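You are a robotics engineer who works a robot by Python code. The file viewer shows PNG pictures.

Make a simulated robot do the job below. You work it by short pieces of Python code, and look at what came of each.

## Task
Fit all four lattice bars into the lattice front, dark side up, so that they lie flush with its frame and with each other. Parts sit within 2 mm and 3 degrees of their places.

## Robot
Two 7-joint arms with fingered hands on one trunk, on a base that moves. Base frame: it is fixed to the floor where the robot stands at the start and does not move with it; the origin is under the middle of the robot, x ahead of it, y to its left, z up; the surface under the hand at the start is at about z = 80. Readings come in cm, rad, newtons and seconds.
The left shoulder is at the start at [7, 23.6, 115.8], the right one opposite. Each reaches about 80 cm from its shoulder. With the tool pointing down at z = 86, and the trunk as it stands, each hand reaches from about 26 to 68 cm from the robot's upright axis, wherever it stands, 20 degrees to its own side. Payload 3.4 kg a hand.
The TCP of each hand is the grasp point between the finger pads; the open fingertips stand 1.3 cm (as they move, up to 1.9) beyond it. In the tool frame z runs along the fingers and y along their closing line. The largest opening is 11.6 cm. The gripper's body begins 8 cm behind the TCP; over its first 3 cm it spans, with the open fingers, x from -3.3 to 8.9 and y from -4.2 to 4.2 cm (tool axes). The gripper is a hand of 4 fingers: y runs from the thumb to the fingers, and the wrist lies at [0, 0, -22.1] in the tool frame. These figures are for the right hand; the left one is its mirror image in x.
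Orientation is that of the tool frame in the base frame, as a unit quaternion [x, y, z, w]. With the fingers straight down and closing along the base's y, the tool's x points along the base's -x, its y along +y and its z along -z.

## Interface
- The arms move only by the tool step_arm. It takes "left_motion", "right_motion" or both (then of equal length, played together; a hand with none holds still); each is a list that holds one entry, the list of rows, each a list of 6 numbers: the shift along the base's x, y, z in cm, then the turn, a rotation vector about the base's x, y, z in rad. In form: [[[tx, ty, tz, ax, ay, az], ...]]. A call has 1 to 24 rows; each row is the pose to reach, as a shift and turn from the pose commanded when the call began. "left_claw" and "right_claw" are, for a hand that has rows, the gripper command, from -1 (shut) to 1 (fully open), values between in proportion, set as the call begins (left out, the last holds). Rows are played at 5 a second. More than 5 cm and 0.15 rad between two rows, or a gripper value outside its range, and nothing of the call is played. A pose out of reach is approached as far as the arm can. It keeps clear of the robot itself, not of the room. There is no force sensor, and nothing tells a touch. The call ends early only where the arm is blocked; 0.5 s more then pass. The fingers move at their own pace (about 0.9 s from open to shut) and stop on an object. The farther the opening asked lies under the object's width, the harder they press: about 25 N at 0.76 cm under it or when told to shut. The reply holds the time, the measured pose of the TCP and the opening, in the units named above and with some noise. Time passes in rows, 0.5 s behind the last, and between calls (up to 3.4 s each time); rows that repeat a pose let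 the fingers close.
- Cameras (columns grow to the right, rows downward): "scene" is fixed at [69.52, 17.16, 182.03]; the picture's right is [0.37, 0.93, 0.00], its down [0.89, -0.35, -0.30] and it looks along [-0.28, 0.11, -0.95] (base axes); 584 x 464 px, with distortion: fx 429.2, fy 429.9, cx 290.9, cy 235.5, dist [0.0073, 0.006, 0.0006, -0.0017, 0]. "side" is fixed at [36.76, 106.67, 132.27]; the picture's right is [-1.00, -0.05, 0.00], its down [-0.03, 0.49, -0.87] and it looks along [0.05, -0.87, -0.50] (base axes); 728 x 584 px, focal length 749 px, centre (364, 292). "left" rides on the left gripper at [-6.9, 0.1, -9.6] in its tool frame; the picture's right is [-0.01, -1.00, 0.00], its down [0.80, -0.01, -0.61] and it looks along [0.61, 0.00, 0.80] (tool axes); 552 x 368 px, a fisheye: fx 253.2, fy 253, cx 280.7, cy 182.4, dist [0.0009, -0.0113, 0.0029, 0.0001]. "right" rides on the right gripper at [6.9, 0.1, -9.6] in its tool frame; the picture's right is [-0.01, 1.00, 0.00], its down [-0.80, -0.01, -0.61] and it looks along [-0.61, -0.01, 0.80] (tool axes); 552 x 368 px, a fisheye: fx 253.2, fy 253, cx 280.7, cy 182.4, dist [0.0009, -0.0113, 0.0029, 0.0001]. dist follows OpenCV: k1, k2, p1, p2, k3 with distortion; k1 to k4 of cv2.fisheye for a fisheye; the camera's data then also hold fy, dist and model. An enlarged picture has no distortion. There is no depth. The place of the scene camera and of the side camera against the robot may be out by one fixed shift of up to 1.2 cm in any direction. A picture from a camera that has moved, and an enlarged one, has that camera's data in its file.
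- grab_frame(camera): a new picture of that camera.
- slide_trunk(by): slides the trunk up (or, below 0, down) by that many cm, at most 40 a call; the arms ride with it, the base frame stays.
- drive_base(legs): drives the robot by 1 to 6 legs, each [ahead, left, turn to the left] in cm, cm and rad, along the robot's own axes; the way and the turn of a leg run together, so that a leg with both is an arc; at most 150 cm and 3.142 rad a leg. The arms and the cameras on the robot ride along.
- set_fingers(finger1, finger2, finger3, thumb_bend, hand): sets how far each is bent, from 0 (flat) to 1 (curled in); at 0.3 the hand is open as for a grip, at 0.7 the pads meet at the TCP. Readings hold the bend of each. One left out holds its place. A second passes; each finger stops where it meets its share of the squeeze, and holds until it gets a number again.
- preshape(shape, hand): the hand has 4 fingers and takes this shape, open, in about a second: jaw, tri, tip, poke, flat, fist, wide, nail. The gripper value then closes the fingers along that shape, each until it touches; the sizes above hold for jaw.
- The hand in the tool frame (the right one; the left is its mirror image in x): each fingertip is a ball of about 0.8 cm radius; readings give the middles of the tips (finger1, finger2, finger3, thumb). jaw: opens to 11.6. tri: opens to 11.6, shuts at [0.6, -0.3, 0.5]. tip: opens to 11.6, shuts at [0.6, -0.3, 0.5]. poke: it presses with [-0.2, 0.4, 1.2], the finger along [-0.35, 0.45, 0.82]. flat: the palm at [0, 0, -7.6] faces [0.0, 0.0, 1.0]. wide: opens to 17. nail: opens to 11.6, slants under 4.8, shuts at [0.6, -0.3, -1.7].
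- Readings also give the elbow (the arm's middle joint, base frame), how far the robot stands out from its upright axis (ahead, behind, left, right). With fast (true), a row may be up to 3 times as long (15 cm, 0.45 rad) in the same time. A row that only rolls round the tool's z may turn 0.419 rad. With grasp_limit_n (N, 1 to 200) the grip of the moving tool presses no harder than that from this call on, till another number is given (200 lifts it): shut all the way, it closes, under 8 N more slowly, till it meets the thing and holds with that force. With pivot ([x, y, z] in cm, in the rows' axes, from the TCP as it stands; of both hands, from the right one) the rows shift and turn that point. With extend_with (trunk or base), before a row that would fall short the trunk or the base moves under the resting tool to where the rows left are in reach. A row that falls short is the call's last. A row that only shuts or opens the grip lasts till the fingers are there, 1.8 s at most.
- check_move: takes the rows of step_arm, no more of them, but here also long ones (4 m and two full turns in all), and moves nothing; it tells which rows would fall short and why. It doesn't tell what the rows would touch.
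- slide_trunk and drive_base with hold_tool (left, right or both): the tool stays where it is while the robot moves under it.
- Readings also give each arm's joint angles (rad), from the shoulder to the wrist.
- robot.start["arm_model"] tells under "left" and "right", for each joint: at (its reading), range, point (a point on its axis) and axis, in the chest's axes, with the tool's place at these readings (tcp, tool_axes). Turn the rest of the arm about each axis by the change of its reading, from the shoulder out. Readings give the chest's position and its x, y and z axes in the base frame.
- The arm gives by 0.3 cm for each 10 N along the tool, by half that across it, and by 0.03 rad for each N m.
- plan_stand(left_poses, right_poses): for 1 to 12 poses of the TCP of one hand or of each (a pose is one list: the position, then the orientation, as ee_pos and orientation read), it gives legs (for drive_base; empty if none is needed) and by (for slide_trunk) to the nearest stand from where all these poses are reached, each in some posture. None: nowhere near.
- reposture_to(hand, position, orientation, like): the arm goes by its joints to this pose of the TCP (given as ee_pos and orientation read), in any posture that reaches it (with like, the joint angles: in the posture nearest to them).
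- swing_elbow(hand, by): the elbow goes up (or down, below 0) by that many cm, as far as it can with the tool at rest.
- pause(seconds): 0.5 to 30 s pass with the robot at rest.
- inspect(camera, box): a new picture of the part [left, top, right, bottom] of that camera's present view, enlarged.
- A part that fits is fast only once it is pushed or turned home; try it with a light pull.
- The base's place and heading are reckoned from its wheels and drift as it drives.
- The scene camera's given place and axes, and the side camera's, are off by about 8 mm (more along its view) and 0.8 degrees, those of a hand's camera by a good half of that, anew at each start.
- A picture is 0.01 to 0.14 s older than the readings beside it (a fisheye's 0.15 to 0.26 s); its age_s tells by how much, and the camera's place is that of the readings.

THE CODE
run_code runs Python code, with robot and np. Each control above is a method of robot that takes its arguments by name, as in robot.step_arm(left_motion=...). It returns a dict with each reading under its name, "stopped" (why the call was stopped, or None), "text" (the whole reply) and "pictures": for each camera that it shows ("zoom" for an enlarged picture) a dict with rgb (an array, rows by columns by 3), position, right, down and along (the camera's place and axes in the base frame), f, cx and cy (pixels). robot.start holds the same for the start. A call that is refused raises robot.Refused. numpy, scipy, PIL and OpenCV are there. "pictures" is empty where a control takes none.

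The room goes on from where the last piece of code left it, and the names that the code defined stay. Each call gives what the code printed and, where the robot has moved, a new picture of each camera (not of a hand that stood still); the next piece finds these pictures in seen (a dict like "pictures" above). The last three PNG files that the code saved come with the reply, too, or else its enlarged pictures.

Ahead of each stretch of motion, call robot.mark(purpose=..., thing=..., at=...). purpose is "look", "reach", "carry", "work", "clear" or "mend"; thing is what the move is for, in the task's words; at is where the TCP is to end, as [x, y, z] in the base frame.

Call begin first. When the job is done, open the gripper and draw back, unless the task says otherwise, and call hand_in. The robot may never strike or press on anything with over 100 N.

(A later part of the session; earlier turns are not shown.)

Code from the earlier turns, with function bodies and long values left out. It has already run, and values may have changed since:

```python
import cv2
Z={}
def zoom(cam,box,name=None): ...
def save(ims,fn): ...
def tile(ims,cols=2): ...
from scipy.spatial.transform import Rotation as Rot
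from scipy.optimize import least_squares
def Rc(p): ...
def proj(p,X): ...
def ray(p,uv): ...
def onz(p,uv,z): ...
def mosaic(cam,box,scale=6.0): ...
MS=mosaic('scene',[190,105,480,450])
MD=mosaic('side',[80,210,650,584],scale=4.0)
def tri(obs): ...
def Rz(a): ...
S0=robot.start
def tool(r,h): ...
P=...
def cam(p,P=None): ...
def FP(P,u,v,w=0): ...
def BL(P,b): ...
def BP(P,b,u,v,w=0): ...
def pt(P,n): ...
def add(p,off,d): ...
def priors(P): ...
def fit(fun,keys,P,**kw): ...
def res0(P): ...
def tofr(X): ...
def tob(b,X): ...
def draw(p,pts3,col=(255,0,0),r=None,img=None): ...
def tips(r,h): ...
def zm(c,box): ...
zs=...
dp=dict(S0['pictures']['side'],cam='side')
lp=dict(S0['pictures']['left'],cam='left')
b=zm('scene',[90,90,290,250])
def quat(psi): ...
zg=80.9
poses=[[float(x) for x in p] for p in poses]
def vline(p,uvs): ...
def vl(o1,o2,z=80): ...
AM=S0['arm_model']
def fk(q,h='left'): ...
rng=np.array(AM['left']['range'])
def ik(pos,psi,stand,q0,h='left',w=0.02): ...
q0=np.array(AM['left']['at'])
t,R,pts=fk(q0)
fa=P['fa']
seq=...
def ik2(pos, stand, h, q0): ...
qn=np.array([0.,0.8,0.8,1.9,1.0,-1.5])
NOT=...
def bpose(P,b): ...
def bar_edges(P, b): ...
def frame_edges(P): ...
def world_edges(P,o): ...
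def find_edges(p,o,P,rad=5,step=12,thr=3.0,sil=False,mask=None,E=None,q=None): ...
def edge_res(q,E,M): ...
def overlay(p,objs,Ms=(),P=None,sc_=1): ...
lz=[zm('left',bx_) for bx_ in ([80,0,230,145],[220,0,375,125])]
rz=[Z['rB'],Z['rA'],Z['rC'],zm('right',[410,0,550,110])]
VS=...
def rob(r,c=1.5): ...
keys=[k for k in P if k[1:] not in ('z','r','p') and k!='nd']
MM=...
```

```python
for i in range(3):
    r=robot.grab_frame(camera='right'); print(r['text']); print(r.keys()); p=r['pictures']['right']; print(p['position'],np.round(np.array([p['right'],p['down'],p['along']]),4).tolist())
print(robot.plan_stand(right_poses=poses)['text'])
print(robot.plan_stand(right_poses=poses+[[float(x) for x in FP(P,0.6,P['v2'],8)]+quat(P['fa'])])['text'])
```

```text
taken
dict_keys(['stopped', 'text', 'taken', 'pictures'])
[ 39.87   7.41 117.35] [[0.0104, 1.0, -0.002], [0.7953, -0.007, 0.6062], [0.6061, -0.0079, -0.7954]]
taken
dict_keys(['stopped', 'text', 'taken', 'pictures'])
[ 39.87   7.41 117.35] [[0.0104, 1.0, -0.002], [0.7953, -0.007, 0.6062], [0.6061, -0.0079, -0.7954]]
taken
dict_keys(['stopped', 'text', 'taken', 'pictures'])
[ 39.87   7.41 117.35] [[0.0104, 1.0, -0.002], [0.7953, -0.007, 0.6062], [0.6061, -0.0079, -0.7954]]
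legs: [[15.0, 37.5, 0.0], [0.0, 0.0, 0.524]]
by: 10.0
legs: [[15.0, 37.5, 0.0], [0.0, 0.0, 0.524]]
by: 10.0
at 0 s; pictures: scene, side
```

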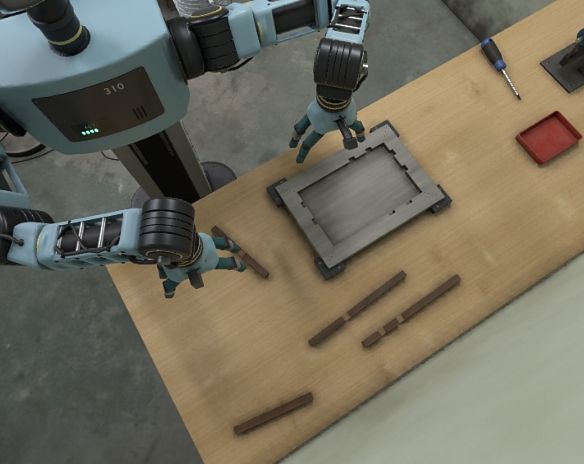

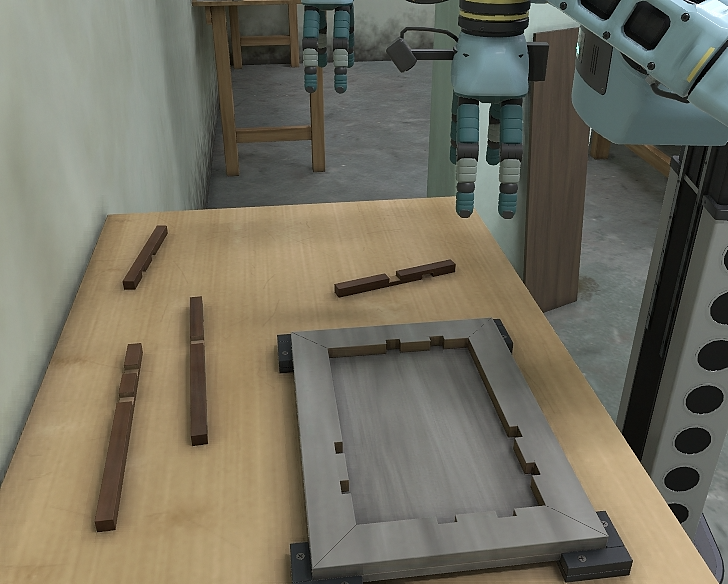

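```python
th=0.5; d=np.array([5.,37.,0]); v=Rz(-th/2)@d*(th/2)/np.sin(th/2)
robot.mark(purpose='reach',thing='long lattice bar with two top notches',at=[42.7,66.0,107.8])
r=robot.drive_base(legs=[[float(v[0]),float(v[1]),th]])
print(r['text']); R1=r
print({k:(p['position'],np.round(p['right'],4).tolist()) for k,p in r['pictures'].items()})
```

```text
time: 3.2
left_ee_pos: [12.62, 85.13, 105.67]
left_orientation: [-0.243, 0.97, -0.001, -0.001]
left_grip_width: 11.58
left_shape: jaw
left_bend: [0.3, 0.3, 0.3, 0.3]
left_fingertips: [[-1.97, 6.6, 0.54], [1.97, 6.66, 0.5], [1.94, -6.61, 0.55], [-1.89, -6.61, 0.48]]
left_joint angles: [-0.972, 1.377, 1.475, 2.283, 1.824, -2.012, 2.15]
left_elbow: [-14.62, 84.68, 114.06]
right_ee_pos: [42.79, 65.78, 107.86]
right_orientation: [-0.243, 0.97, -0.001, -0.001]
right_grip_width: 11.59
right_shape: jaw
right_bend: [0.3, 0.3, 0.3, 0.3]
right_fingertips: [[1.81, 6.69, 0.53], [-1.98, 6.62, 0.54], [-1.84, -6.62, 0.51], [1.89, -6.61, 0.55]]
right_joint angles: [1.59, -0.131, -1.079, 1.103, 1.353, -2.014, -0.382]
right_elbow: [43.0, 37.73, 117.76]
trunk travel left (down, up): [-66.5, 27.5]
robot x, y, heading: [4.99, 37.25, 0.494]
stands out: [51.5, 26.3, 57.5, 29.3]
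chest position: [5.05, 37.49, 115.69]
chest axes: [[0.8811, 0.473, -0.0022], [-0.473, 0.8811, -0.0014], [0.0012, 0.0023, 1.0]]
{}
at 3 s; pictures: scene, right, left, side
```

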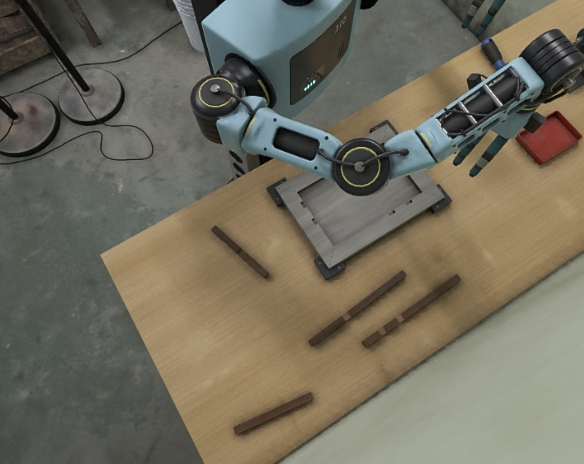

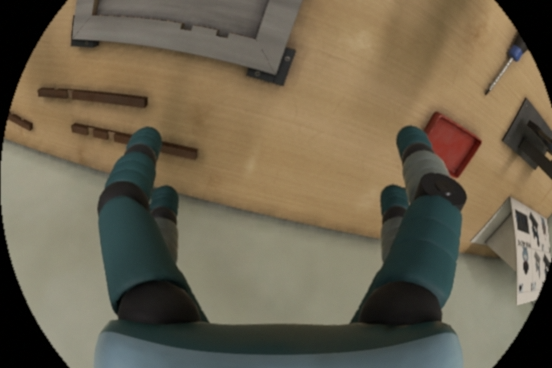

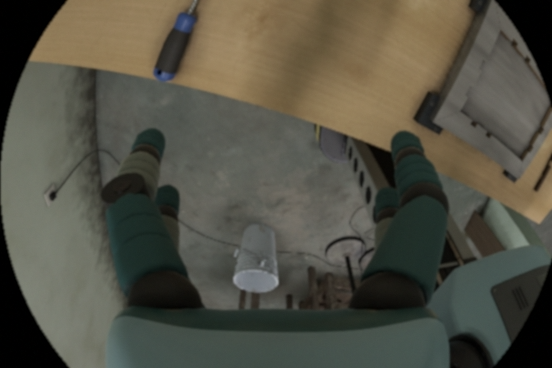

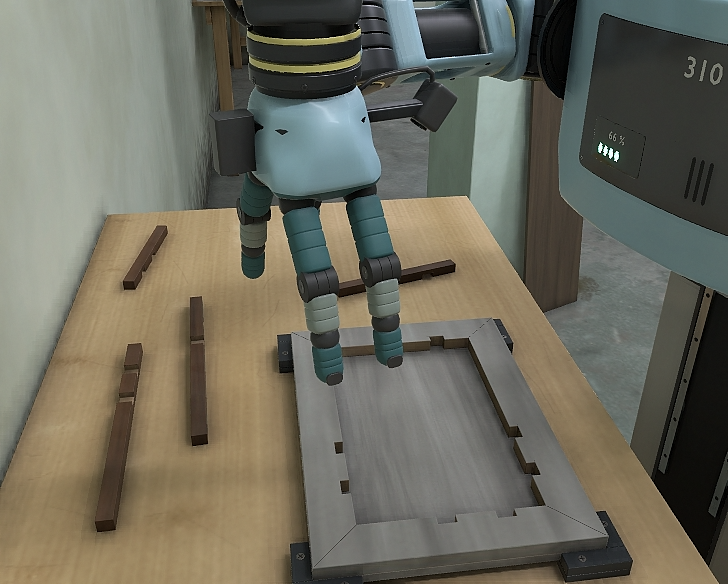

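```python
card=zm('right',[480,190,552,310]); 
save(cv2.resize(card['rgb'],None,fx=2,fy=2,interpolation=cv2.INTER_CUBIC),'card.png')
c1=[zm('right',bx_) for bx_ in ([60,0,190,70],[180,0,310,95],[30,70,130,150],[110,80,210,170])]
c1l=[zm('left',[410,0,552,190])]
print({k:v for k,v in c1[0].items() if k!='rgb'})
save(tile([overlay(p,'FCD') for p in c1+c1l],3),'c1.png')
```

```text
{'position': array([ 36.58,  62.66, 117.45]), 'right': array([-0.47,  0.89, -0.  ]), 'down': array([0.7 , 0.37, 0.61]), 'along': array([ 0.54,  0.28, -0.8 ]), 'f': 317.1, 'cx': 679.7, 'cy': 679.7, 'age_s': 0.201, 'cam': 'right'}
at 3 s; pictures: card.png, c1.png
```

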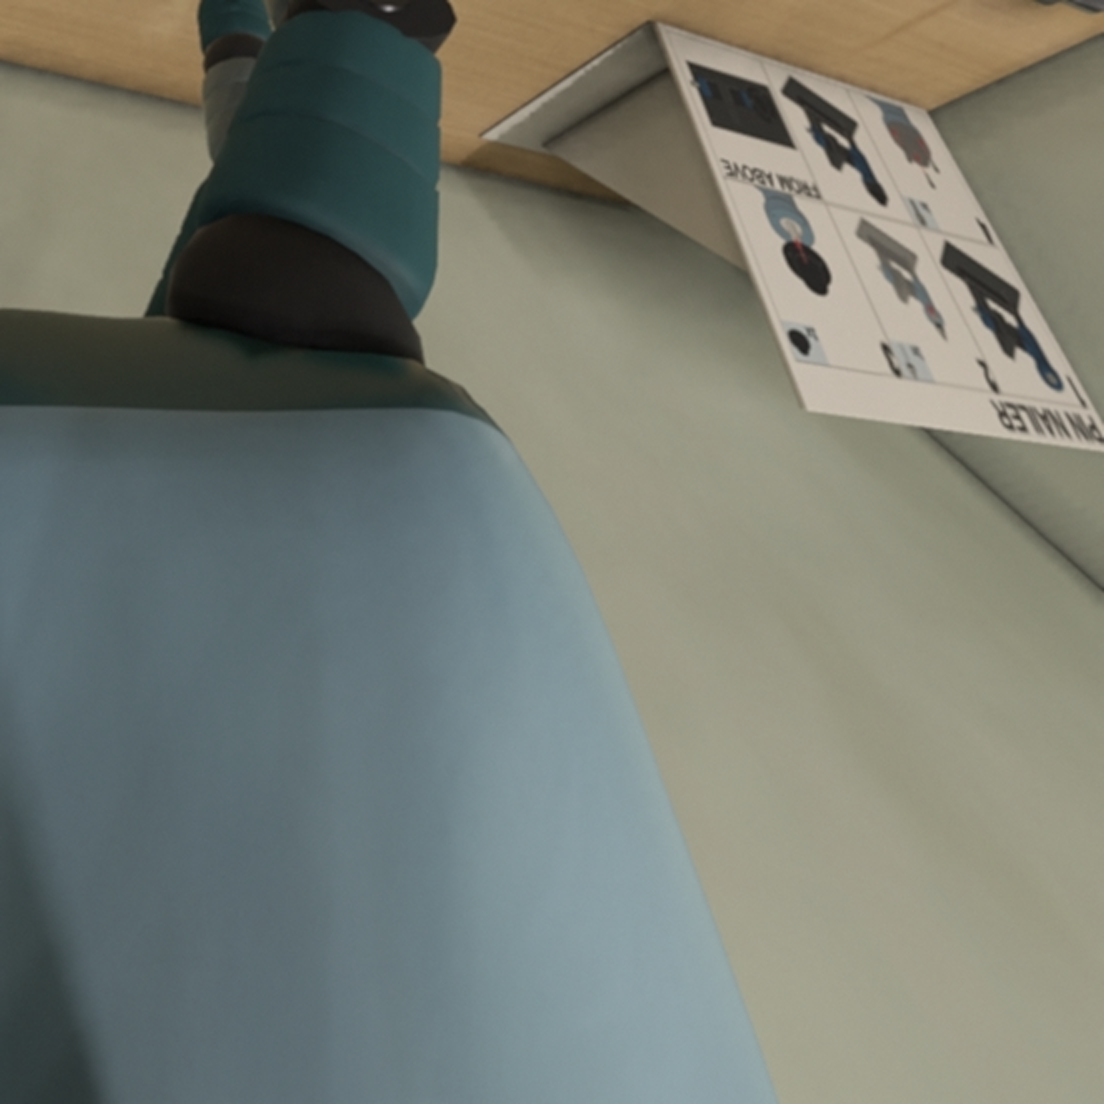

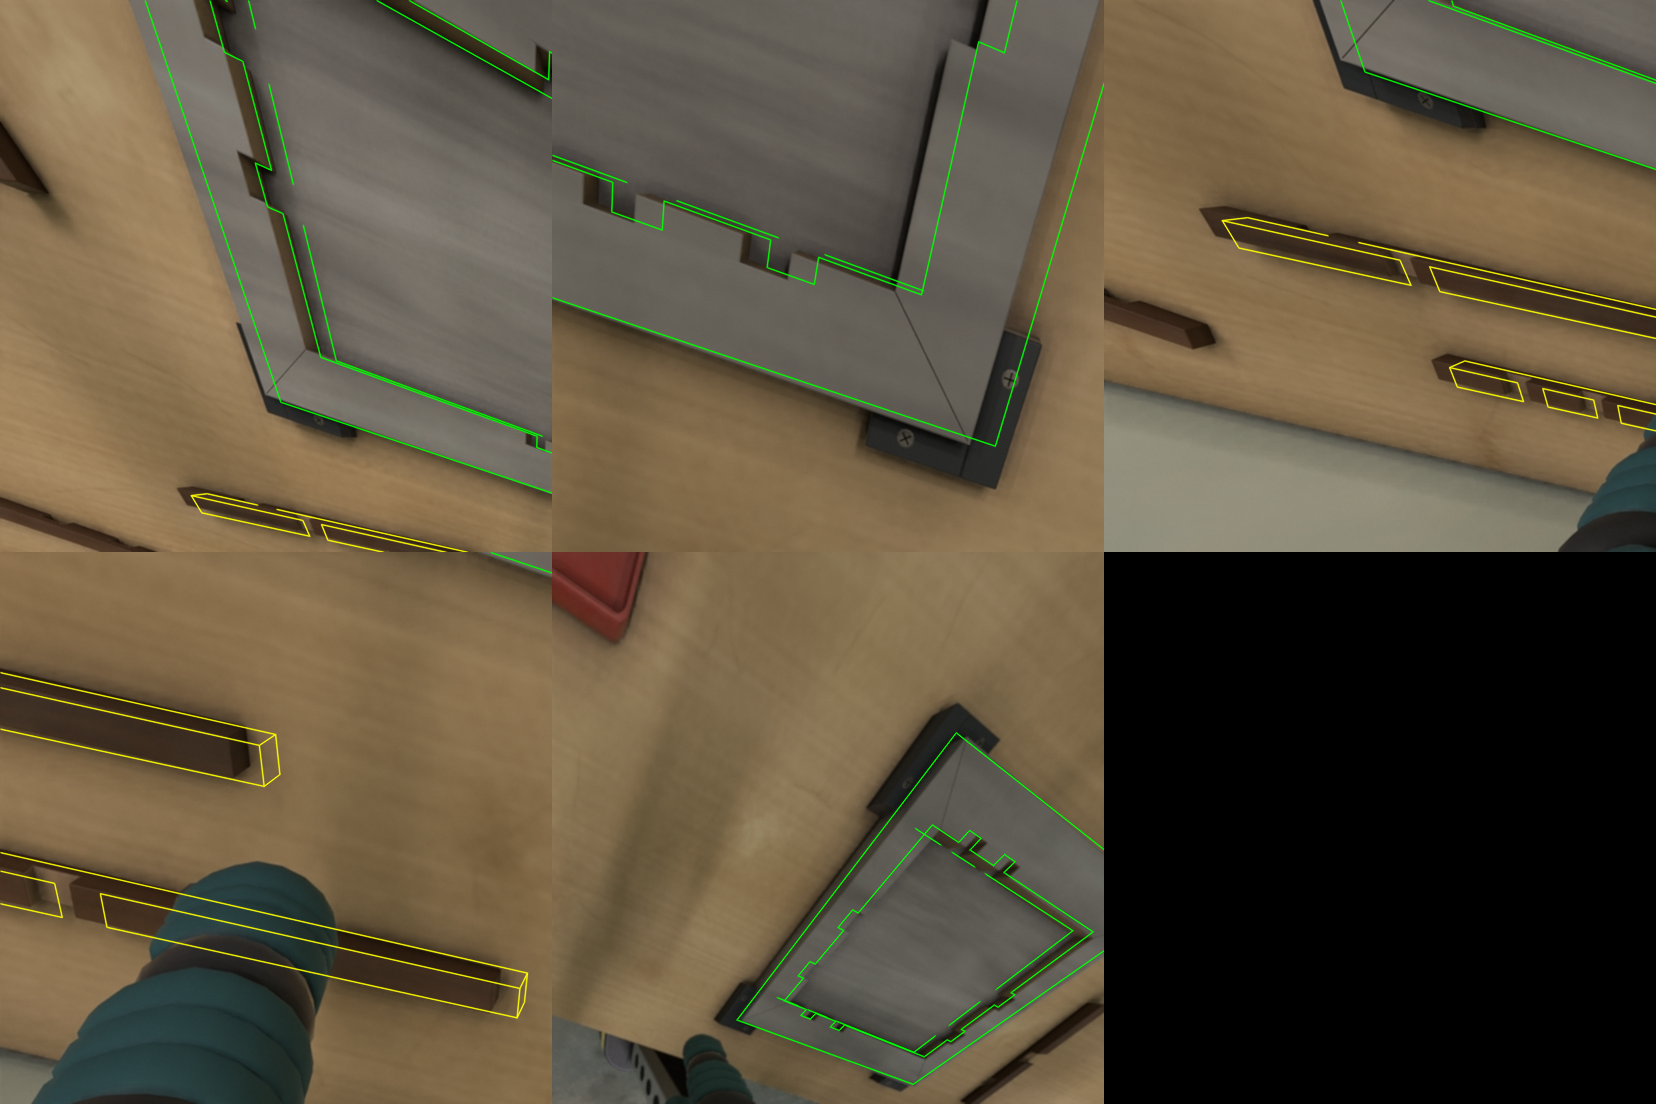

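```python
P.update(dx=0.,dy=1.2,dth=0.)
C0=np.array([40.,40,0])
def r2w(X,P=None):
    P=P or globals()['P']; return (np.array(X,float)-C0)@Rz(P['dth']).T+C0+[P['dx'],P['dy'],0]
def w2r(X,P=None):
    P=P or globals()['P']; return (np.array(X,float)-C0-[P['dx'],P['dy'],0])@Rz(P['dth'])+C0
def cam(p,P=None):
    P=P or globals()['P']
    c=p['cam']; d=np.array([P[f'{c}{i}'] for i in range(6)]); R=Rc(p); pos=np.array(p['position'],float)
    if p.get('st'): pos=r2w(pos,P); R=R@Rz(P['dth']).T
    q=dict(p); q['position']=pos+d[:3]@R
    q['right'],q['down'],q['along']=Rot.from_rotvec(d[3:]).as_matrix().T@R
    return q
def zm(c,box):
    p=zoom(c,box); p['cam']=c; p['st']=c in ('left','right'); return p
for p in c1+c1l: p['st']=True
OB1=[(c1[0],'o+-',(266,395)),(c1[0],'i+-',(306,350)),(c1[1],'i++',(343,290)),(c1[1],'o++',(418,443)),(c1l[0],'o++',(414,187)),(c1l[0],'i++',(387,280))]
s,sg=fit(lambda P:np.concatenate([proj(cam(p,P),pt(P,n))[0]-uv for p,n,uv in OB1]),['dx','dy','dth'],P); print(s.fun,s.x)
VS1=[(c1[0],'FC',.7),(c1[1],'F',.7),(c1[2],'FCDA',.7),(c1[3],'CD',.7),(c1l[0],'F',.7)]
MM0=MM
keys=[k for k in P if k[1:] not in ('z','r','p') and k!='nd']
def resall(P,MM):
    E={o:world_edges(P,o) for o in set(m[1] for m in MM)}
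    return np.concatenate([rob(edge_res(cam(p,P),E[o],M)/s_) for p,o,M,s_ in MM]+[np.array(priors(P))*3])
for rad in (7,3):
    MM1=[(p,o,find_edges(p,o,P,rad=rad),s_) for p,os_,s_ in VS1 for o in os_]; MM1=[m for m in MM1 if len(m[2])]
    s,sg=fit(lambda P:resall(P,MM0+MM1),keys,P)
print({k:round(P[k],3) for k in keys})
for p,o,M,s_ in MM0+MM1:
    r=edge_res(cam(p),world_edges(P,o),M); print(p['cam'],o,len(M),round(np.median(np.abs(r)),2),end='; ')
zt_=[zm('side',[280,300,420,412]),zm('side',[200,200,340,312]),zm('scene',[430,110,527,187])]
save(tile([overlay(p,'FCD') for p in c1+c1l],3),'c1.png')
save(tile([draw(p,r2w(tips(R1,'right')),r=0.8) for p in zt_]),'tips.png')
```

```text
[-0.32  0.07 -0.34 -0.05 -0.11 -2.06  0.51 -1.96 -0.49 -2.79  0.87 -4.39] [-0.11  0.9   0.01]
{'zt': 79.53, 'fx': 34.222, 'fy': 47.323, 'fa': 0.186, 'fH': 3.051, 'ax': 12.344, 'ay': 17.383, 'bx': 8.336, 'by': 13.347, 'fd': 1.405, 'u1': -4.616, 'u2': 0.597, 'v1': 3.599, 'v2': 8.828, 'sw': 1.654, 'sd': 0.832, 'W': 1.578, 'H': 1.334, 'LL': 28.291, 'LS': 18.247, 'Ax': 74.502, 'Ay': 9.219, 'Aa': 0.029, 'Bx': 37.193, 'By': 14.211, 'Ba': -1.104, 'Cx': 60.27, 'Cy': 35.714, 'Ca': 0.255, 'Dx': 65.401, 'Dy': 47.238, 'Da': 0.219, 'scene0': -1.295, 'scene1': 0.291, 'scene2': 0.409, 'scene3': 0.015, 'scene4': -0.007, 'scene5': -0.003, 'side0': -0.206, 'side1': 0.892, 'side2': 0.248, 'side3': -0.006, 'side4': 0.0, 'side5': -0.0, 'left0': -0.123, 'left1': -0.156, 'left2': -0.499, 'left3': 0.004, 'left4': 0.002, 'left5': 0.0, 'right0': -0.036, 'right1': -0.409, 'right2': -0.143, 'right3': -0.001, 'right4': 0.008, 'right5': -0.0, 'nw': 1.711, 'dx': -0.086, 'dy': 0.906, 'dth': 0.013}
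scene F 411 0.5; scene A 77 0.28; scene B 63 0.45; scene C 62 0.11; scene D 68 0.26; side F 550 0.37; side A 70 0.1; side B 114 0.17; side C 104 0.26; side D 197 0.3; left F 118 0.27; left F 133 0.23; right B 108 0.86; right A 102 0.27; right F 49 0.16; right C 67 0.32; right D 57 0.22; right F 128 0.18; right F 104 0.18; right C 30 0.12; right F 100 0.44; right F 30 0.32; right C 90 0.18; right D 43 0.3; right A 22 0.66; right C 62 0.3; right D 84 0.2; left F 100 0.14;
at 3 s; pictures: c1.png, tips.png
```

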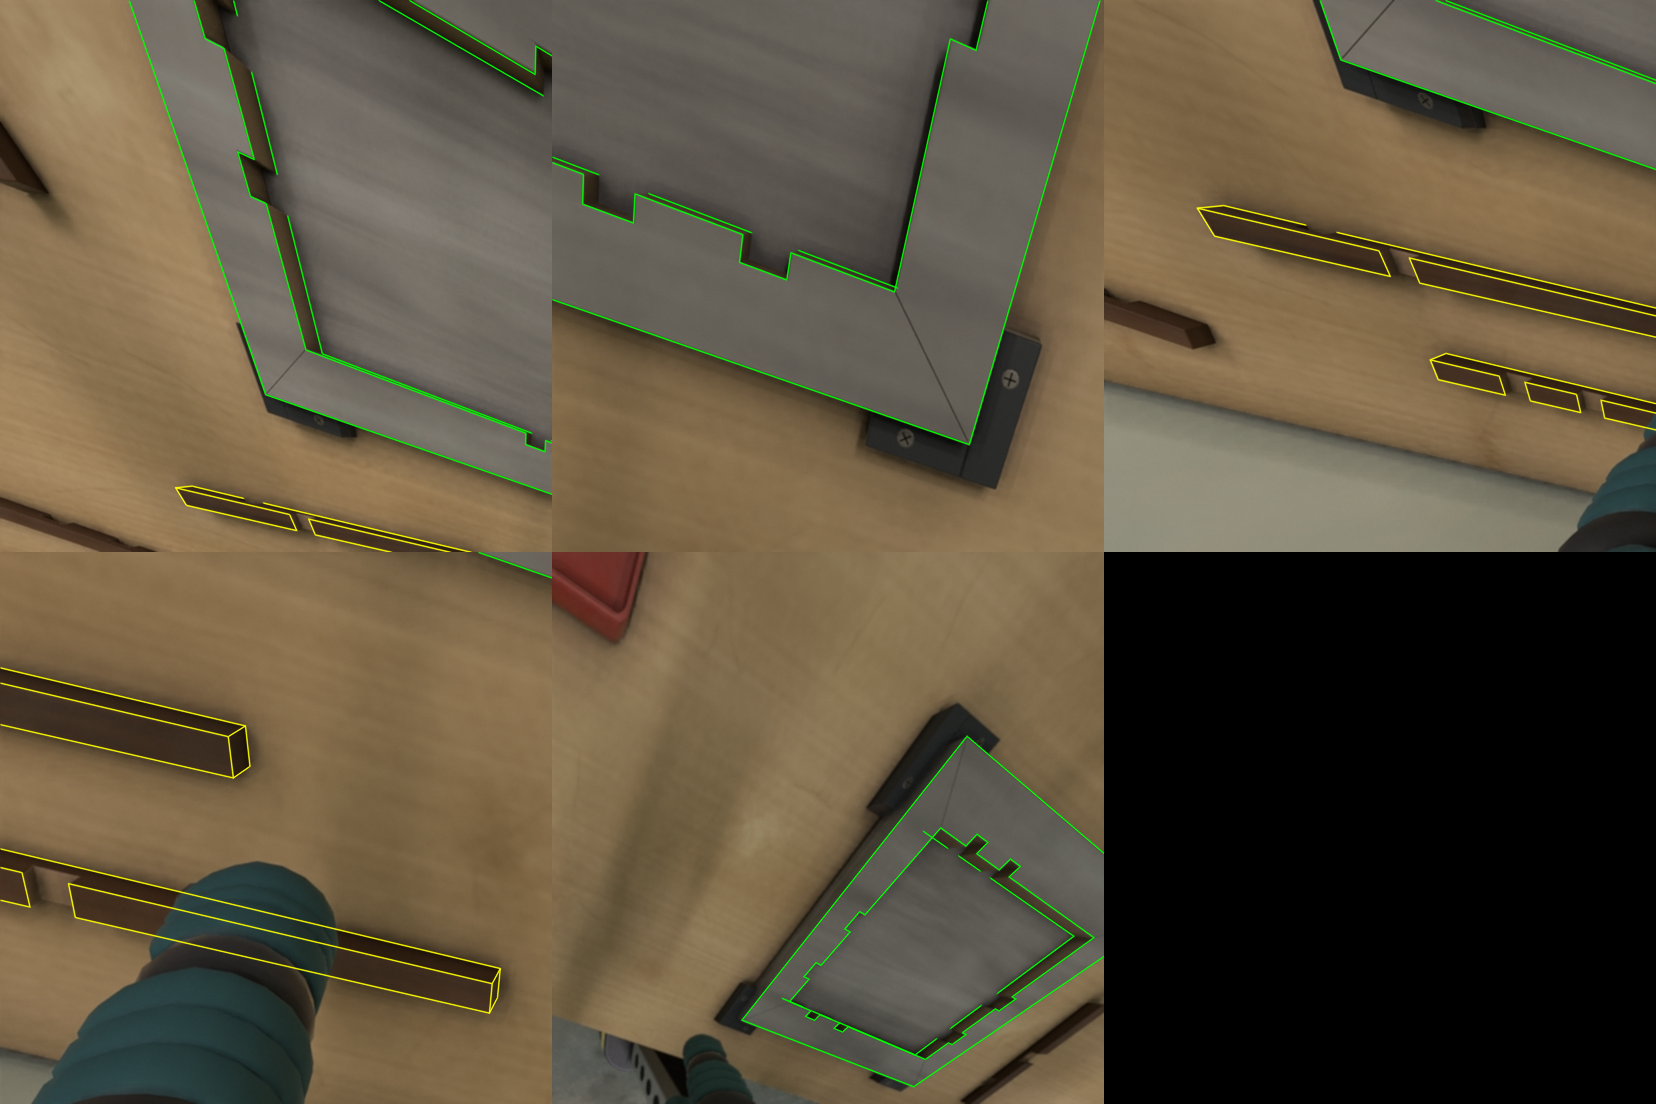

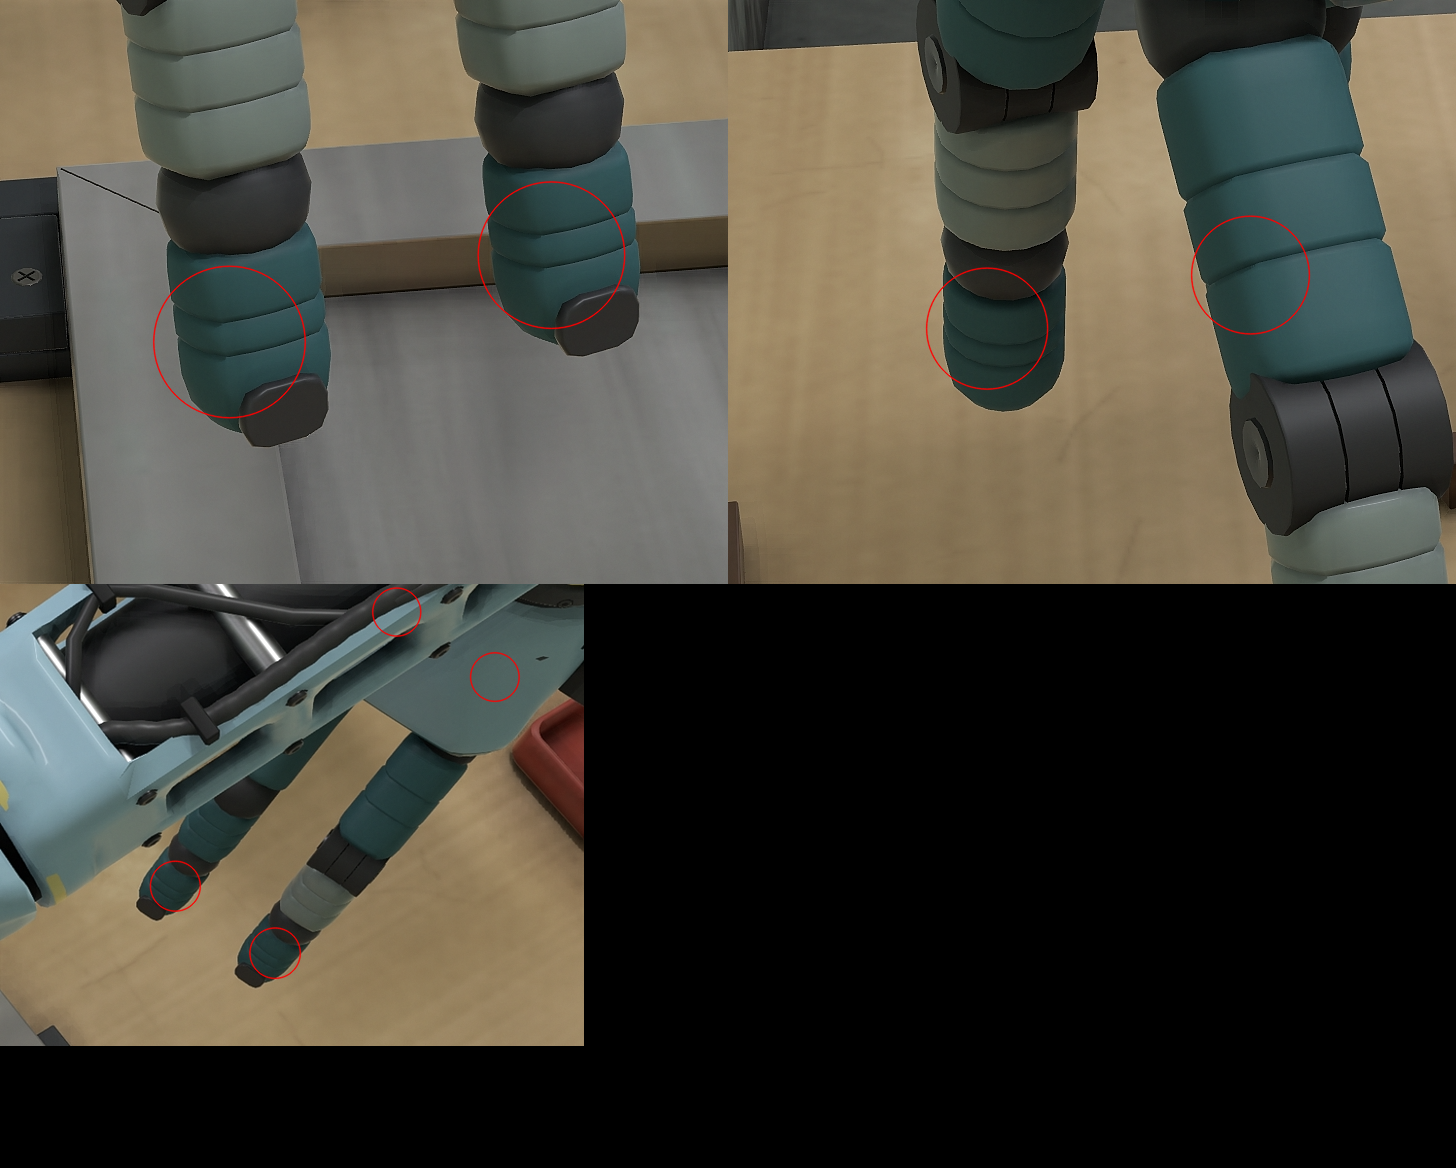

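```python
def toolw(r,h,st,P=None):
    P=P or globals()['P']; t,R=tool(r,h)
    return (r2w(t,P),Rz(P['dth'])@R) if st else (t,R)
def nearest_tip(p,r,h,st,uv):
    t,R=toolw(r,h,st); c=[np.array([a,b,0.52]) for a in(-1.9,1.9) for b in(-6.6,6.6)]
    return min(c,key=lambda x:np.linalg.norm(proj(cam(p),t+R@x)[0]-uv))
TO=[]
for p,r_,h,st,uv in [(zs[0],S0,'left',0,(381,107)),(zs[0],S0,'left',0,(209,412)),(zs[0],S0,'left',0,(465,417)),(zs[1],S0,'right',0,(341,253)),(zs[1],S0,'right',0,(503,255)),(zs[1],S0,'right',0,(274,403)),(zs[1],S0,'right',0,(455,405)),
    (zt_[1],R1,'right',1,(276,351)),(zt_[0],R1,'right',1,(254,360)),(zt_[0],R1,'right',1,(566,273)),
    (zs[2],S0,'left',0,(80,237)),(zs[2],S0,'left',0,(121,332)),(zs[2],S0,'left',0,(488,203)),(zs[3],S0,'right',0,(488,147)),(zs[3],S0,'right',0,(524,261)),(zs[3],S0,'right',0,(88,416)),
    (zt_[2],R1,'right',1,(167,306)),(zt_[2],R1,'right',1,(266,374))]:
    TO.append((p,r_,h,st,np.array(uv,float),nearest_tip(p,r_,h,st,np.array(uv))))
def tipres(P):
    o=[]
    for p,r_,h,st,uv,x in TO:
        t,R=toolw(r_,h,st,P); q=cam(p,P); X=t+R@x
        o.append((proj(q,X)[0]-uv)*((X-q['position'])@q['along'])/q['f'])
    return np.array(o)
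print(tipres(P).T)
s,sg=fit(lambda P:np.r_[resall(P,MM0+MM1),tipres(P).ravel()/0.05],keys,P)
print(tipres(P).T); print({k:round(P[k],3) for k in keys})
# motion helpers
DOWN=np.diag([-1.,1,-1])
def camtool(p,h='right'):
    # tool pose from the hand camera's given pose
    Rm=Rc(S0['pictures'][h])@tool(S0,h)[1]
    R=Rc(p).T@Rm; return p['position']-R@np.array([6.9,0.1,-9.6]),R
print(camtool(c1[0]),tool(R1,'right'))
CMD=dict(t=np.array(R1['right_ee_pos'])*0.5+camtool(c1[0])[0]*0.5,psi=0.492)
def rows_for(wps,vmax=4.2,wmax=0.14,nmin=1,ease=True):
    # wps: list of (x,y,z,psi) in the robot's reckoned frame; smooth path from the commanded pose
    pts=np.array([np.r_[CMD['t'],CMD['psi']]]+[list(w) for w in wps],float)
    dense=np.concatenate([np.linspace(a,b,100,endpoint=False) for a,b in zip(pts[:-1],pts[1:])]+[pts[-1:]])
    return dense
def resample(dense,vmax=4.2,wmax=0.14,nmin=1,ease=0.5):
    dd=np.diff(dense,axis=0); c=np.r_[0,np.cumsum(np.maximum(np.linalg.norm(dd[:,:3],axis=1)/vmax,np.abs(dd[:,3])/wmax))]
    for n in range(max(nmin,int(np.ceil(c[-1]))),200):
        u=np.arange(1,n+1)/n; u=u-ease*np.sin(2*np.pi*u)/(2*np.pi)
        if np.max(np.diff(np.r_[0,u]))*c[-1]<=1.0: break
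    return np.stack([np.interp(u*c[-1],c,dense[:,i]) for i in range(4)],1)
def bez(*ctrl):
    pts=np.array([np.r_[CMD['t'],CMD['psi']]]+[list(w) for w in ctrl],float); u=np.linspace(0,1,300)[:,None,None]; Q=np.repeat(pts[None],300,0)
    while Q.shape[1]>1: Q=Q[:,:-1]*(1-u)+Q[:,1:]*u
    return Q[:,0]
def rel(path): return [[float(x) for x in np.r_[w[:3]-CMD['t'],0,0,(w[3]-CMD['psi']+np.pi)%(2*np.pi)-np.pi]] for w in path]
LOG=[]
def play(path,claw=None,**kw):
    for i in range(0,len(path),24):
        pp=path[i:i+24]; a=dict(right_motion=[rel(pp)],**kw)
        if claw is not None and i==0: a['right_claw']=claw
        r=robot.step_arm(**a); CMD['t']=pp[-1][:3].copy(); CMD['psi']=float(pp[-1][3])
        if r['stopped']: print('STOPPED',r['text']); break
    LOG.append((np.r_[CMD['t'],CMD['psi']],r)); report(r); return r
def report(r):
    t,R=tool(r,'right'); Rc_=Rz(CMD['psi'])@DOWN
    print('cmd',CMD['t'],round(CMD['psi'],4),'| read-cmd',t-CMD['t'],np.round(Rot.from_matrix(R@Rc_.T).as_rotvec(),3).tolist(),'open',r['right_grip_width'])
    if 'right' in r['pictures']:
        t,R=camtool(r['pictures']['right']); print('   cam-cmd',t-CMD['t'],np.round(Rot.from_matrix(R@Rc_.T).as_rotvec(),4).tolist())
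    print('   joints',r['right_joint angles'],'elbow',r['right_elbow'],'chest',r['chest position'],'tips',r['right_fingertips'])
def claw(w): return float(w/11.6*2-1)
g=w2r([P['Dx'],P['Dy'],P['zt']+1.5]); psiD=P['Da']+np.pi/2-P['dth']
pathD=resample(bez([g[0],g[1],100,psiD-0.1],[g[0],g[1],g[2]+7,psiD]))
print(pathD)
print(robot.check_move(right_motion=[rel(np.vstack([pathD,[[*g,psiD]]]))])['text'])
```

```text
[[-0.28 -0.29 -0.22 -0.48 -0.44 -0.46 -0.4  -0.28 -0.2  -0.13 -0.04 -0.02 -0.11 -0.17 -0.    0.14  0.26  0.33]
 [-0.49 -0.49 -0.49 -0.52 -0.51 -0.49 -0.48 -0.27 -0.24 -0.28 -0.05 -0.06 -0.04 -0.04 -0.    0.15 -0.16 -0.14]]
[[-0.02 -0.07 -0.   -0.17 -0.13 -0.19 -0.13 -0.    0.03  0.09 -0.    0.01 -0.08 -0.17 -0.01  0.15 -0.15 -0.09]
 [-0.01 -0.01 -0.   -0.08 -0.07 -0.05 -0.04  0.02  0.04  0.01 -0.06 -0.08 -0.01 -0.1  -0.07  0.05 -0.03 -0.01]]
{'zt': 80.088, 'fx': 34.431, 'fy': 47.158, 'fa': 0.189, 'fH': 3.033, 'ax': 12.29, 'ay': 17.311, 'bx': 8.3, 'by': 13.292, 'fd': 1.399, 'u1': -4.597, 'u2': 0.595, 'v1': 3.584, 'v2': 8.791, 'sw': 1.647, 'sd': 0.828, 'W': 1.571, 'H': 1.328, 'LL': 28.175, 'LS': 18.171, 'Ax': 74.65, 'Ay': 9.326, 'Aa': 0.032, 'Bx': 37.484, 'By': 14.193, 'Ba': -1.101, 'Cx': 60.4, 'Cy': 35.677, 'Ca': 0.258, 'Dx': 65.476, 'Dy': 47.171, 'Da': 0.222, 'scene0': -1.308, 'scene1': 0.194, 'scene2': 0.254, 'scene3': 0.013, 'scene4': -0.007, 'scene5': -0.006, 'side0': -0.211, 'side1': 0.409, 'side2': 0.437, 'side3': -0.005, 'side4': -0.002, 'side5': -0.002, 'left0': -0.001, 'left1': -0.073, 'left2': -0.94, 'left3': 0.005, 'left4': 0.004, 'left5': -0.002, 'right0': -0.015, 'right1': 0.055, 'right2': -0.286, 'right3': -0.002, 'right4': 0.01, 'right5': -0.002, 'nw': 1.703, 'dx': -0.176, 'dy': 0.523, 'dth': 0.014}
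(array([ 42.72,  65.81, 107.85]), array([[-0.88, -0.47,  0.  ],
       [-0.47,  0.88, -0.  ],
       [ 0.  , -0.  , -1.  ]])) (array([ 42.79,  65.78, 107.86]), array([[-0.88, -0.47, -0.  ],
       [-0.47,  0.88, -0.  ],
       [ 0.  , -0.  , -1.  ]]))
[[ 43.66  65.02 107.54   0.54]
 [ 44.72  64.13 107.16   0.59]
 [ 46.05  63.   106.67   0.66]
 [ 47.71  61.59 106.01   0.75]
 [ 49.73  59.88 105.16   0.85]
 [ 52.04  57.92 104.09   0.98]
 [ 54.54  55.8  102.79   1.11]
 [ 57.08  53.65 101.26   1.25]
 [ 59.5   51.6   99.52   1.38]
 [ 61.65  49.77  97.58   1.5 ]
 [ 63.42  48.27  95.48   1.61]
 [ 64.63  47.24  93.43   1.68]
 [ 65.33  46.65  91.58   1.73]
 [ 65.65  46.38  89.99   1.76]
 [ 65.74  46.3   88.59   1.78]]
every row is in reach
right fingertips at the last pose, as now bent (base frame): [[59.6, 43.0, 81.1], [58.8, 46.7, 81.1], [71.7, 49.5, 81.1], [72.5, 45.8, 81.1]]
at 3 s; pictures: scene, side
```

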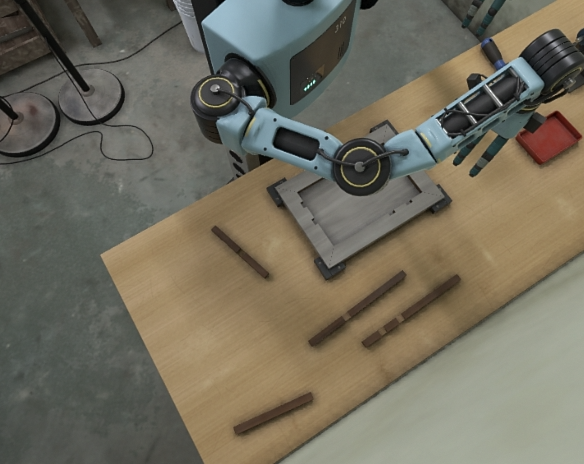

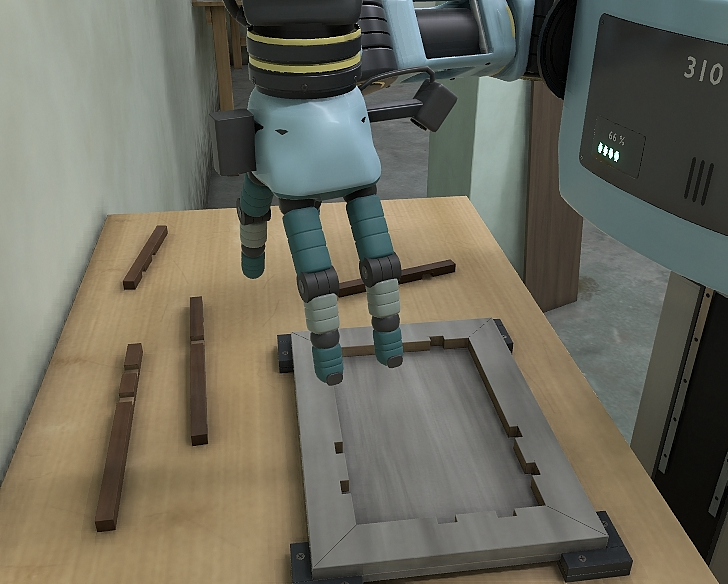

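```python
robot.mark(purpose='reach',thing='long lattice bar with two top notches',at=[float(x) for x in g])
pathD=resample(bez([g[0],g[1],100,psiD-0.1],[g[0],g[1],g[2]+4.5,psiD]))
r=play(pathD,claw=claw(3.2)); R2=r
c2=[zm('right',bx_) for bx_ in ([190,40,370,220],[230,170,340,280],[380,60,540,220],[20,60,180,220])]
z2=[zm('side',[60,350,200,462]),zm('scene',[370,265,467,342])]
save(tile([overlay(p,'FABCD') for p in c2]),'c2.png')
t,R=camtool(r['pictures']['right']); tp=[r2w(t+R@np.array(x)) for x in r['right_fingertips']]
save(tile([draw(p,tp,r=0.8,img=overlay(p,'D')) for p in z2]),'tips.png')
```

```text
cmd [65.74 46.3  86.09] 1.7789 | read-cmd [-0.16  0.01 -0.06] [-0.007, -0.005, 0.0] open 3.16
   joints [1.381, 0.567, -1.487, 1.185, 1.422, -1.494, -2.241] elbow [49.46, 20.35, 110.95] chest [5.11, 37.51, 115.37] tips [[1.87, 2.36, 0.49], [-1.88, 2.41, 0.48], [-1.93, -2.31, 0.51], [1.94, -2.37, 0.45]]
Traceback (most recent call last):
  File "code17", line 8, in <module>
    t,R=camtool(r['pictures']['right']); tp=[r2w(t+R@np.array(x)) for x in r['right_fingertips']]
                ~~~~~~~~~~~~~^^^^^^^^^
KeyError: 'right'
at 8 s; pictures: scene, right, side, c2.png
```

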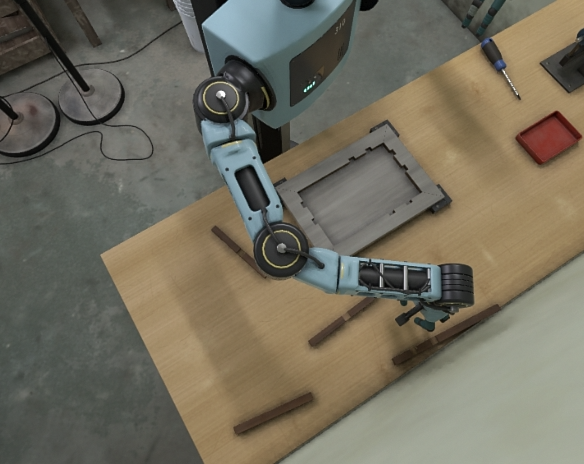

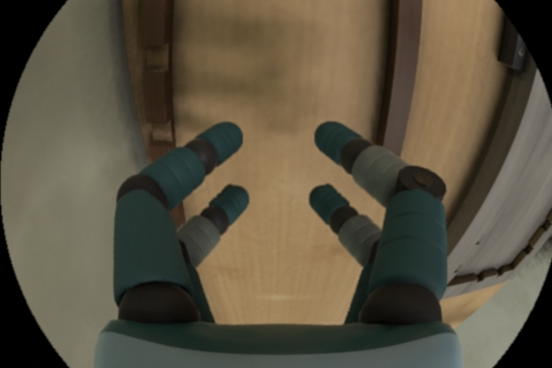

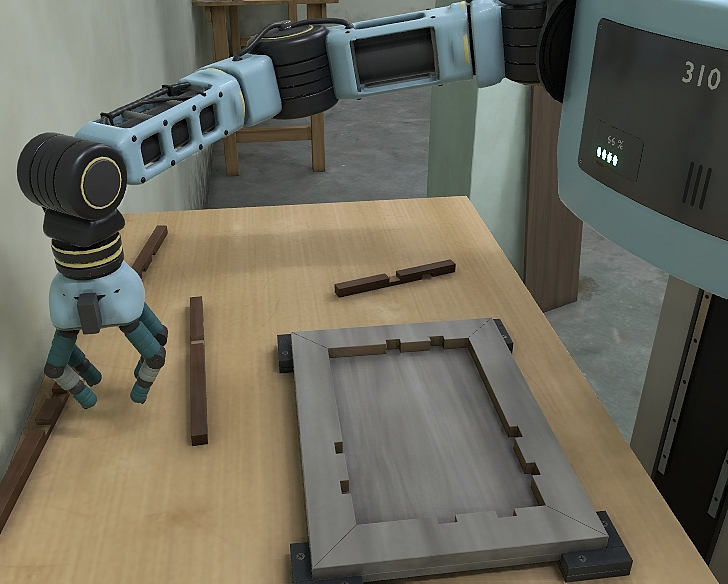

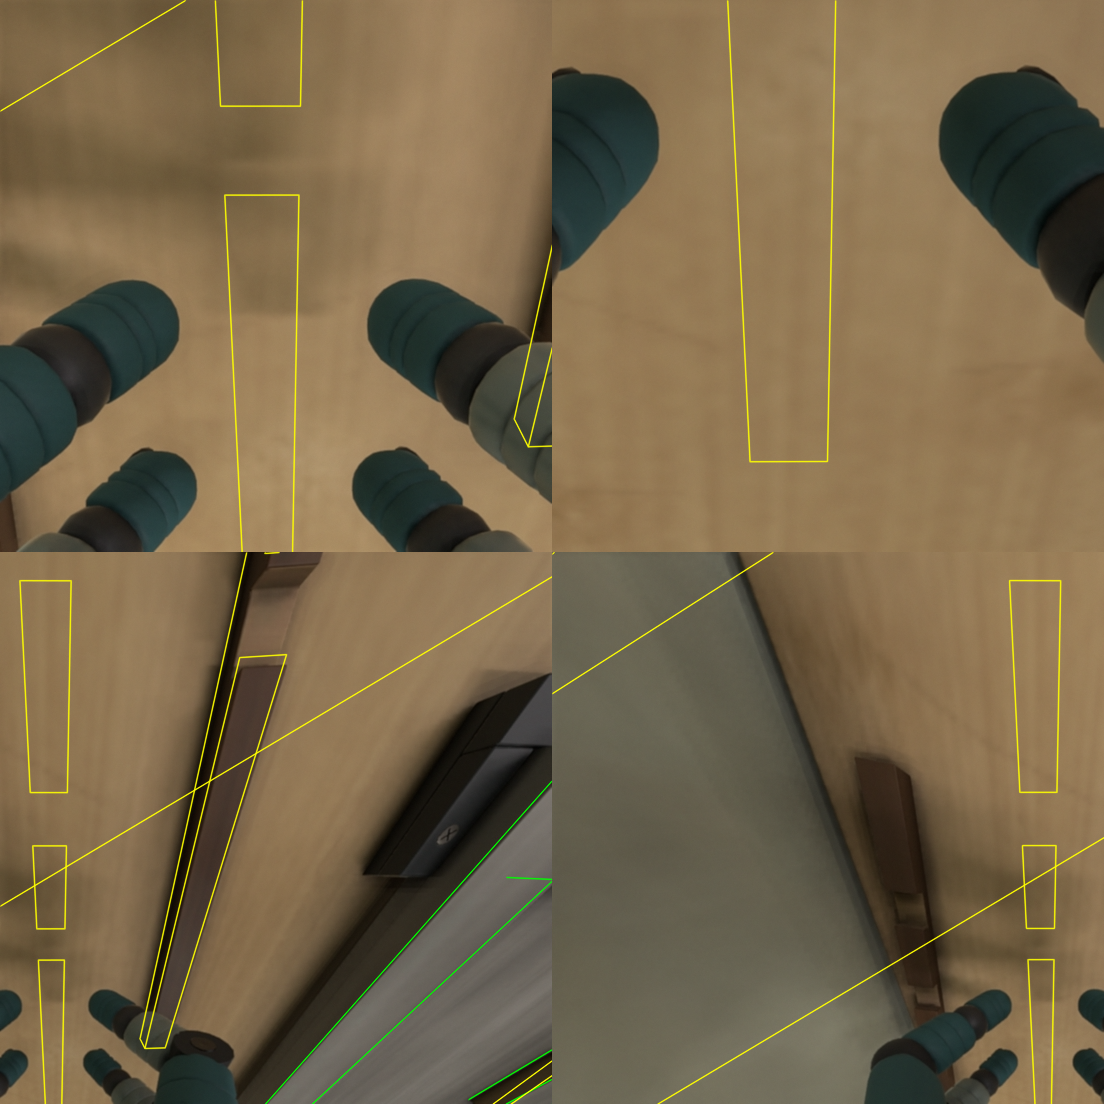

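```python
print(r['text']); print(r['pictures'].keys())
a=mosaic('scene',[380,280,520,380]); b=zm('side',[0,360,200,560])
save(a['rgb'],'d_scene.png'); save(b['rgb'],'d_side.png')
print({k:v for k,v in c2[0].items() if k!='rgb'},camtool(c2[0]))
```

```text
time: 7.7
left_ee_pos: [12.61, 85.16, 105.66]
left_orientation: [-0.243, 0.97, -0.001, -0.001]
left_grip_width: 11.58
left_shape: jaw
left_bend: [0.3, 0.3, 0.3, 0.3]
left_fingertips: [[-1.97, 6.6, 0.54], [1.97, 6.66, 0.5], [1.94, -6.61, 0.55], [-1.89, -6.61, 0.48]]
left_joint angles: [-0.967, 1.381, 1.482, 2.274, 1.831, -2.023, 2.15]
left_elbow: [-14.74, 84.65, 113.97]
right_ee_pos: [65.58, 46.31, 86.03]
right_orientation: [0.777, -0.63, 0.004, 0.001]
right_grip_width: 3.16
right_shape: jaw
right_bend: [0.59, 0.59, 0.59, 0.59]
right_fingertips: [[1.87, 2.36, 0.49], [-1.88, 2.41, 0.48], [-1.93, -2.31, 0.51], [1.94, -2.37, 0.45]]
right_joint angles: [1.381, 0.567, -1.487, 1.185, 1.422, -1.494, -2.241]
right_elbow: [49.46, 20.35, 110.95]
right joints allow a turn about the tool's z of: [5.236, -0.698]
trunk travel left (down, up): [-66.5, 27.5]
robot x, y, heading: [4.99, 37.25, 0.494]
stands out: [64.3, 26.3, 57.4, 42.5]
chest position: [5.11, 37.51, 115.37]
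chest axes: [[0.8811, 0.473, -0.0023], [-0.473, 0.8811, -0.0008], [0.0017, 0.0018, 1.0]]
dict_keys([])
{'position': array([66.84, 39.58, 95.45]), 'right': array([-0.98, -0.2 , -0.  ]), 'down': array([-0.16,  0.78,  0.6 ]), 'along': array([-0.12,  0.59, -0.8 ]), 'f': 657.0, 'cx': 278.2, 'cy': 443.1, 'age_s': 0.196, 'cam': 'right', 'st': True} (array([65.54, 46.3 , 85.81]), array([[ 0.21, -0.98,  0.  ],
       [-0.98, -0.21, -0.01],
       [ 0.01, -0.  , -1.  ]]))
at 8 s; pictures: d_scene.png, d_side.png
```

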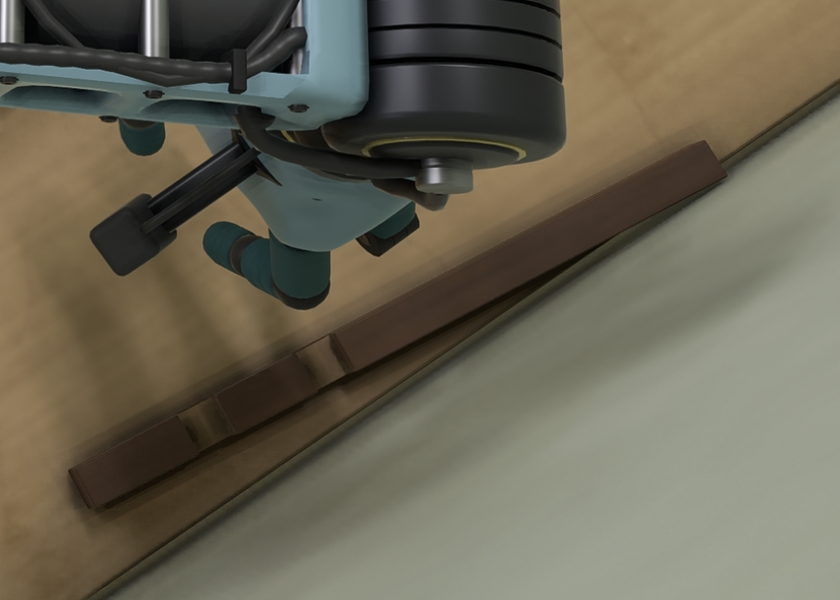

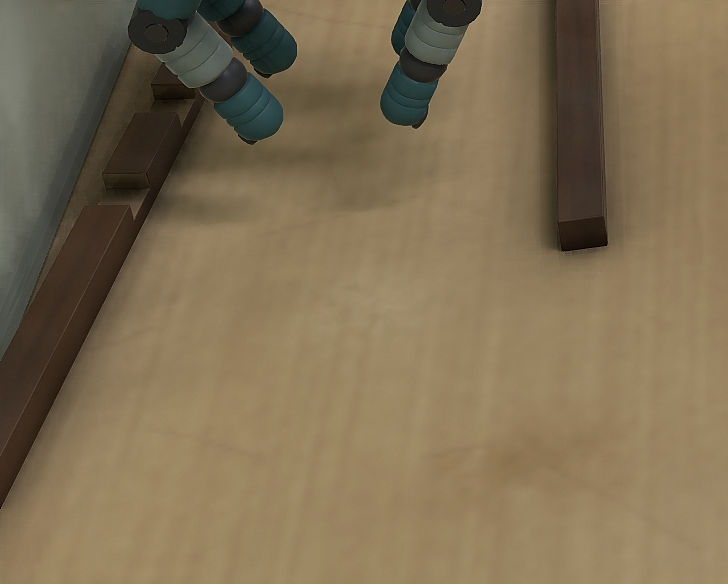

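```python
MA=a
cs=onz(cam(MA),[(68,469),(88,509),(704,140),(727,176)],P['zt']+P['H']); print(cs)
Pold=dict(P)
P['Dx'],P['Dy']=cs.mean(0)[:2]; d=cs[2:].mean(0)-cs[:2].mean(0); P['Da']=float(np.arctan2(-d[0],d[1])); print(P['Dx'],P['Dy'],P['Da'],np.linalg.norm(d))
te=onz(cam(MA),[(90,592),(838,80)],P['zt']); print('table edge',te, tofr(te))
w=zm('side',[130,0,290,230]); w2=zm('scene',[190,380,330,464]); w3=zm('scene',[380,0,584,160])
save(tile([w['rgb'],w2['rgb'],overlay(MA,'D'),overlay(b,'CD')]),'wall.png')
print('D in frame coords',tofr(cs))
print({k:v for k,v in w.items() if k!='rgb'})
```

```text
[[73.58 37.87 81.42]
 [75.15 37.95 81.42]
 [71.31 66.18 81.42]
 [72.85 66.31 81.42]]
73.22115930671595 52.07516462171868 0.08045958726475766 28.42634206513372
table edge [[77.95 37.03 80.09]
 [71.15 72.98 80.09]] [[ 40.84 -18.11  -3.03]
 [ 40.91  18.47  -3.03]]
D in frame coords [[ 36.71 -16.47  -1.71]
 [ 38.27 -16.69  -1.71]
 [ 39.79  11.76  -1.71]
 [ 41.33  11.6   -1.71]]
{'position': array([ 36.77, 106.66, 132.27]), 'right': array([-1.  , -0.05,  0.  ]), 'down': array([-0.03,  0.49, -0.87]), 'along': array([ 0.05, -0.87, -0.5 ]), 'f': 1901.2, 'cx': 755.0, 'cy': 741.4, 'age_s': 0.029, 'cam': 'side', 'st': False}
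at 8 s; pictures: wall.png
```

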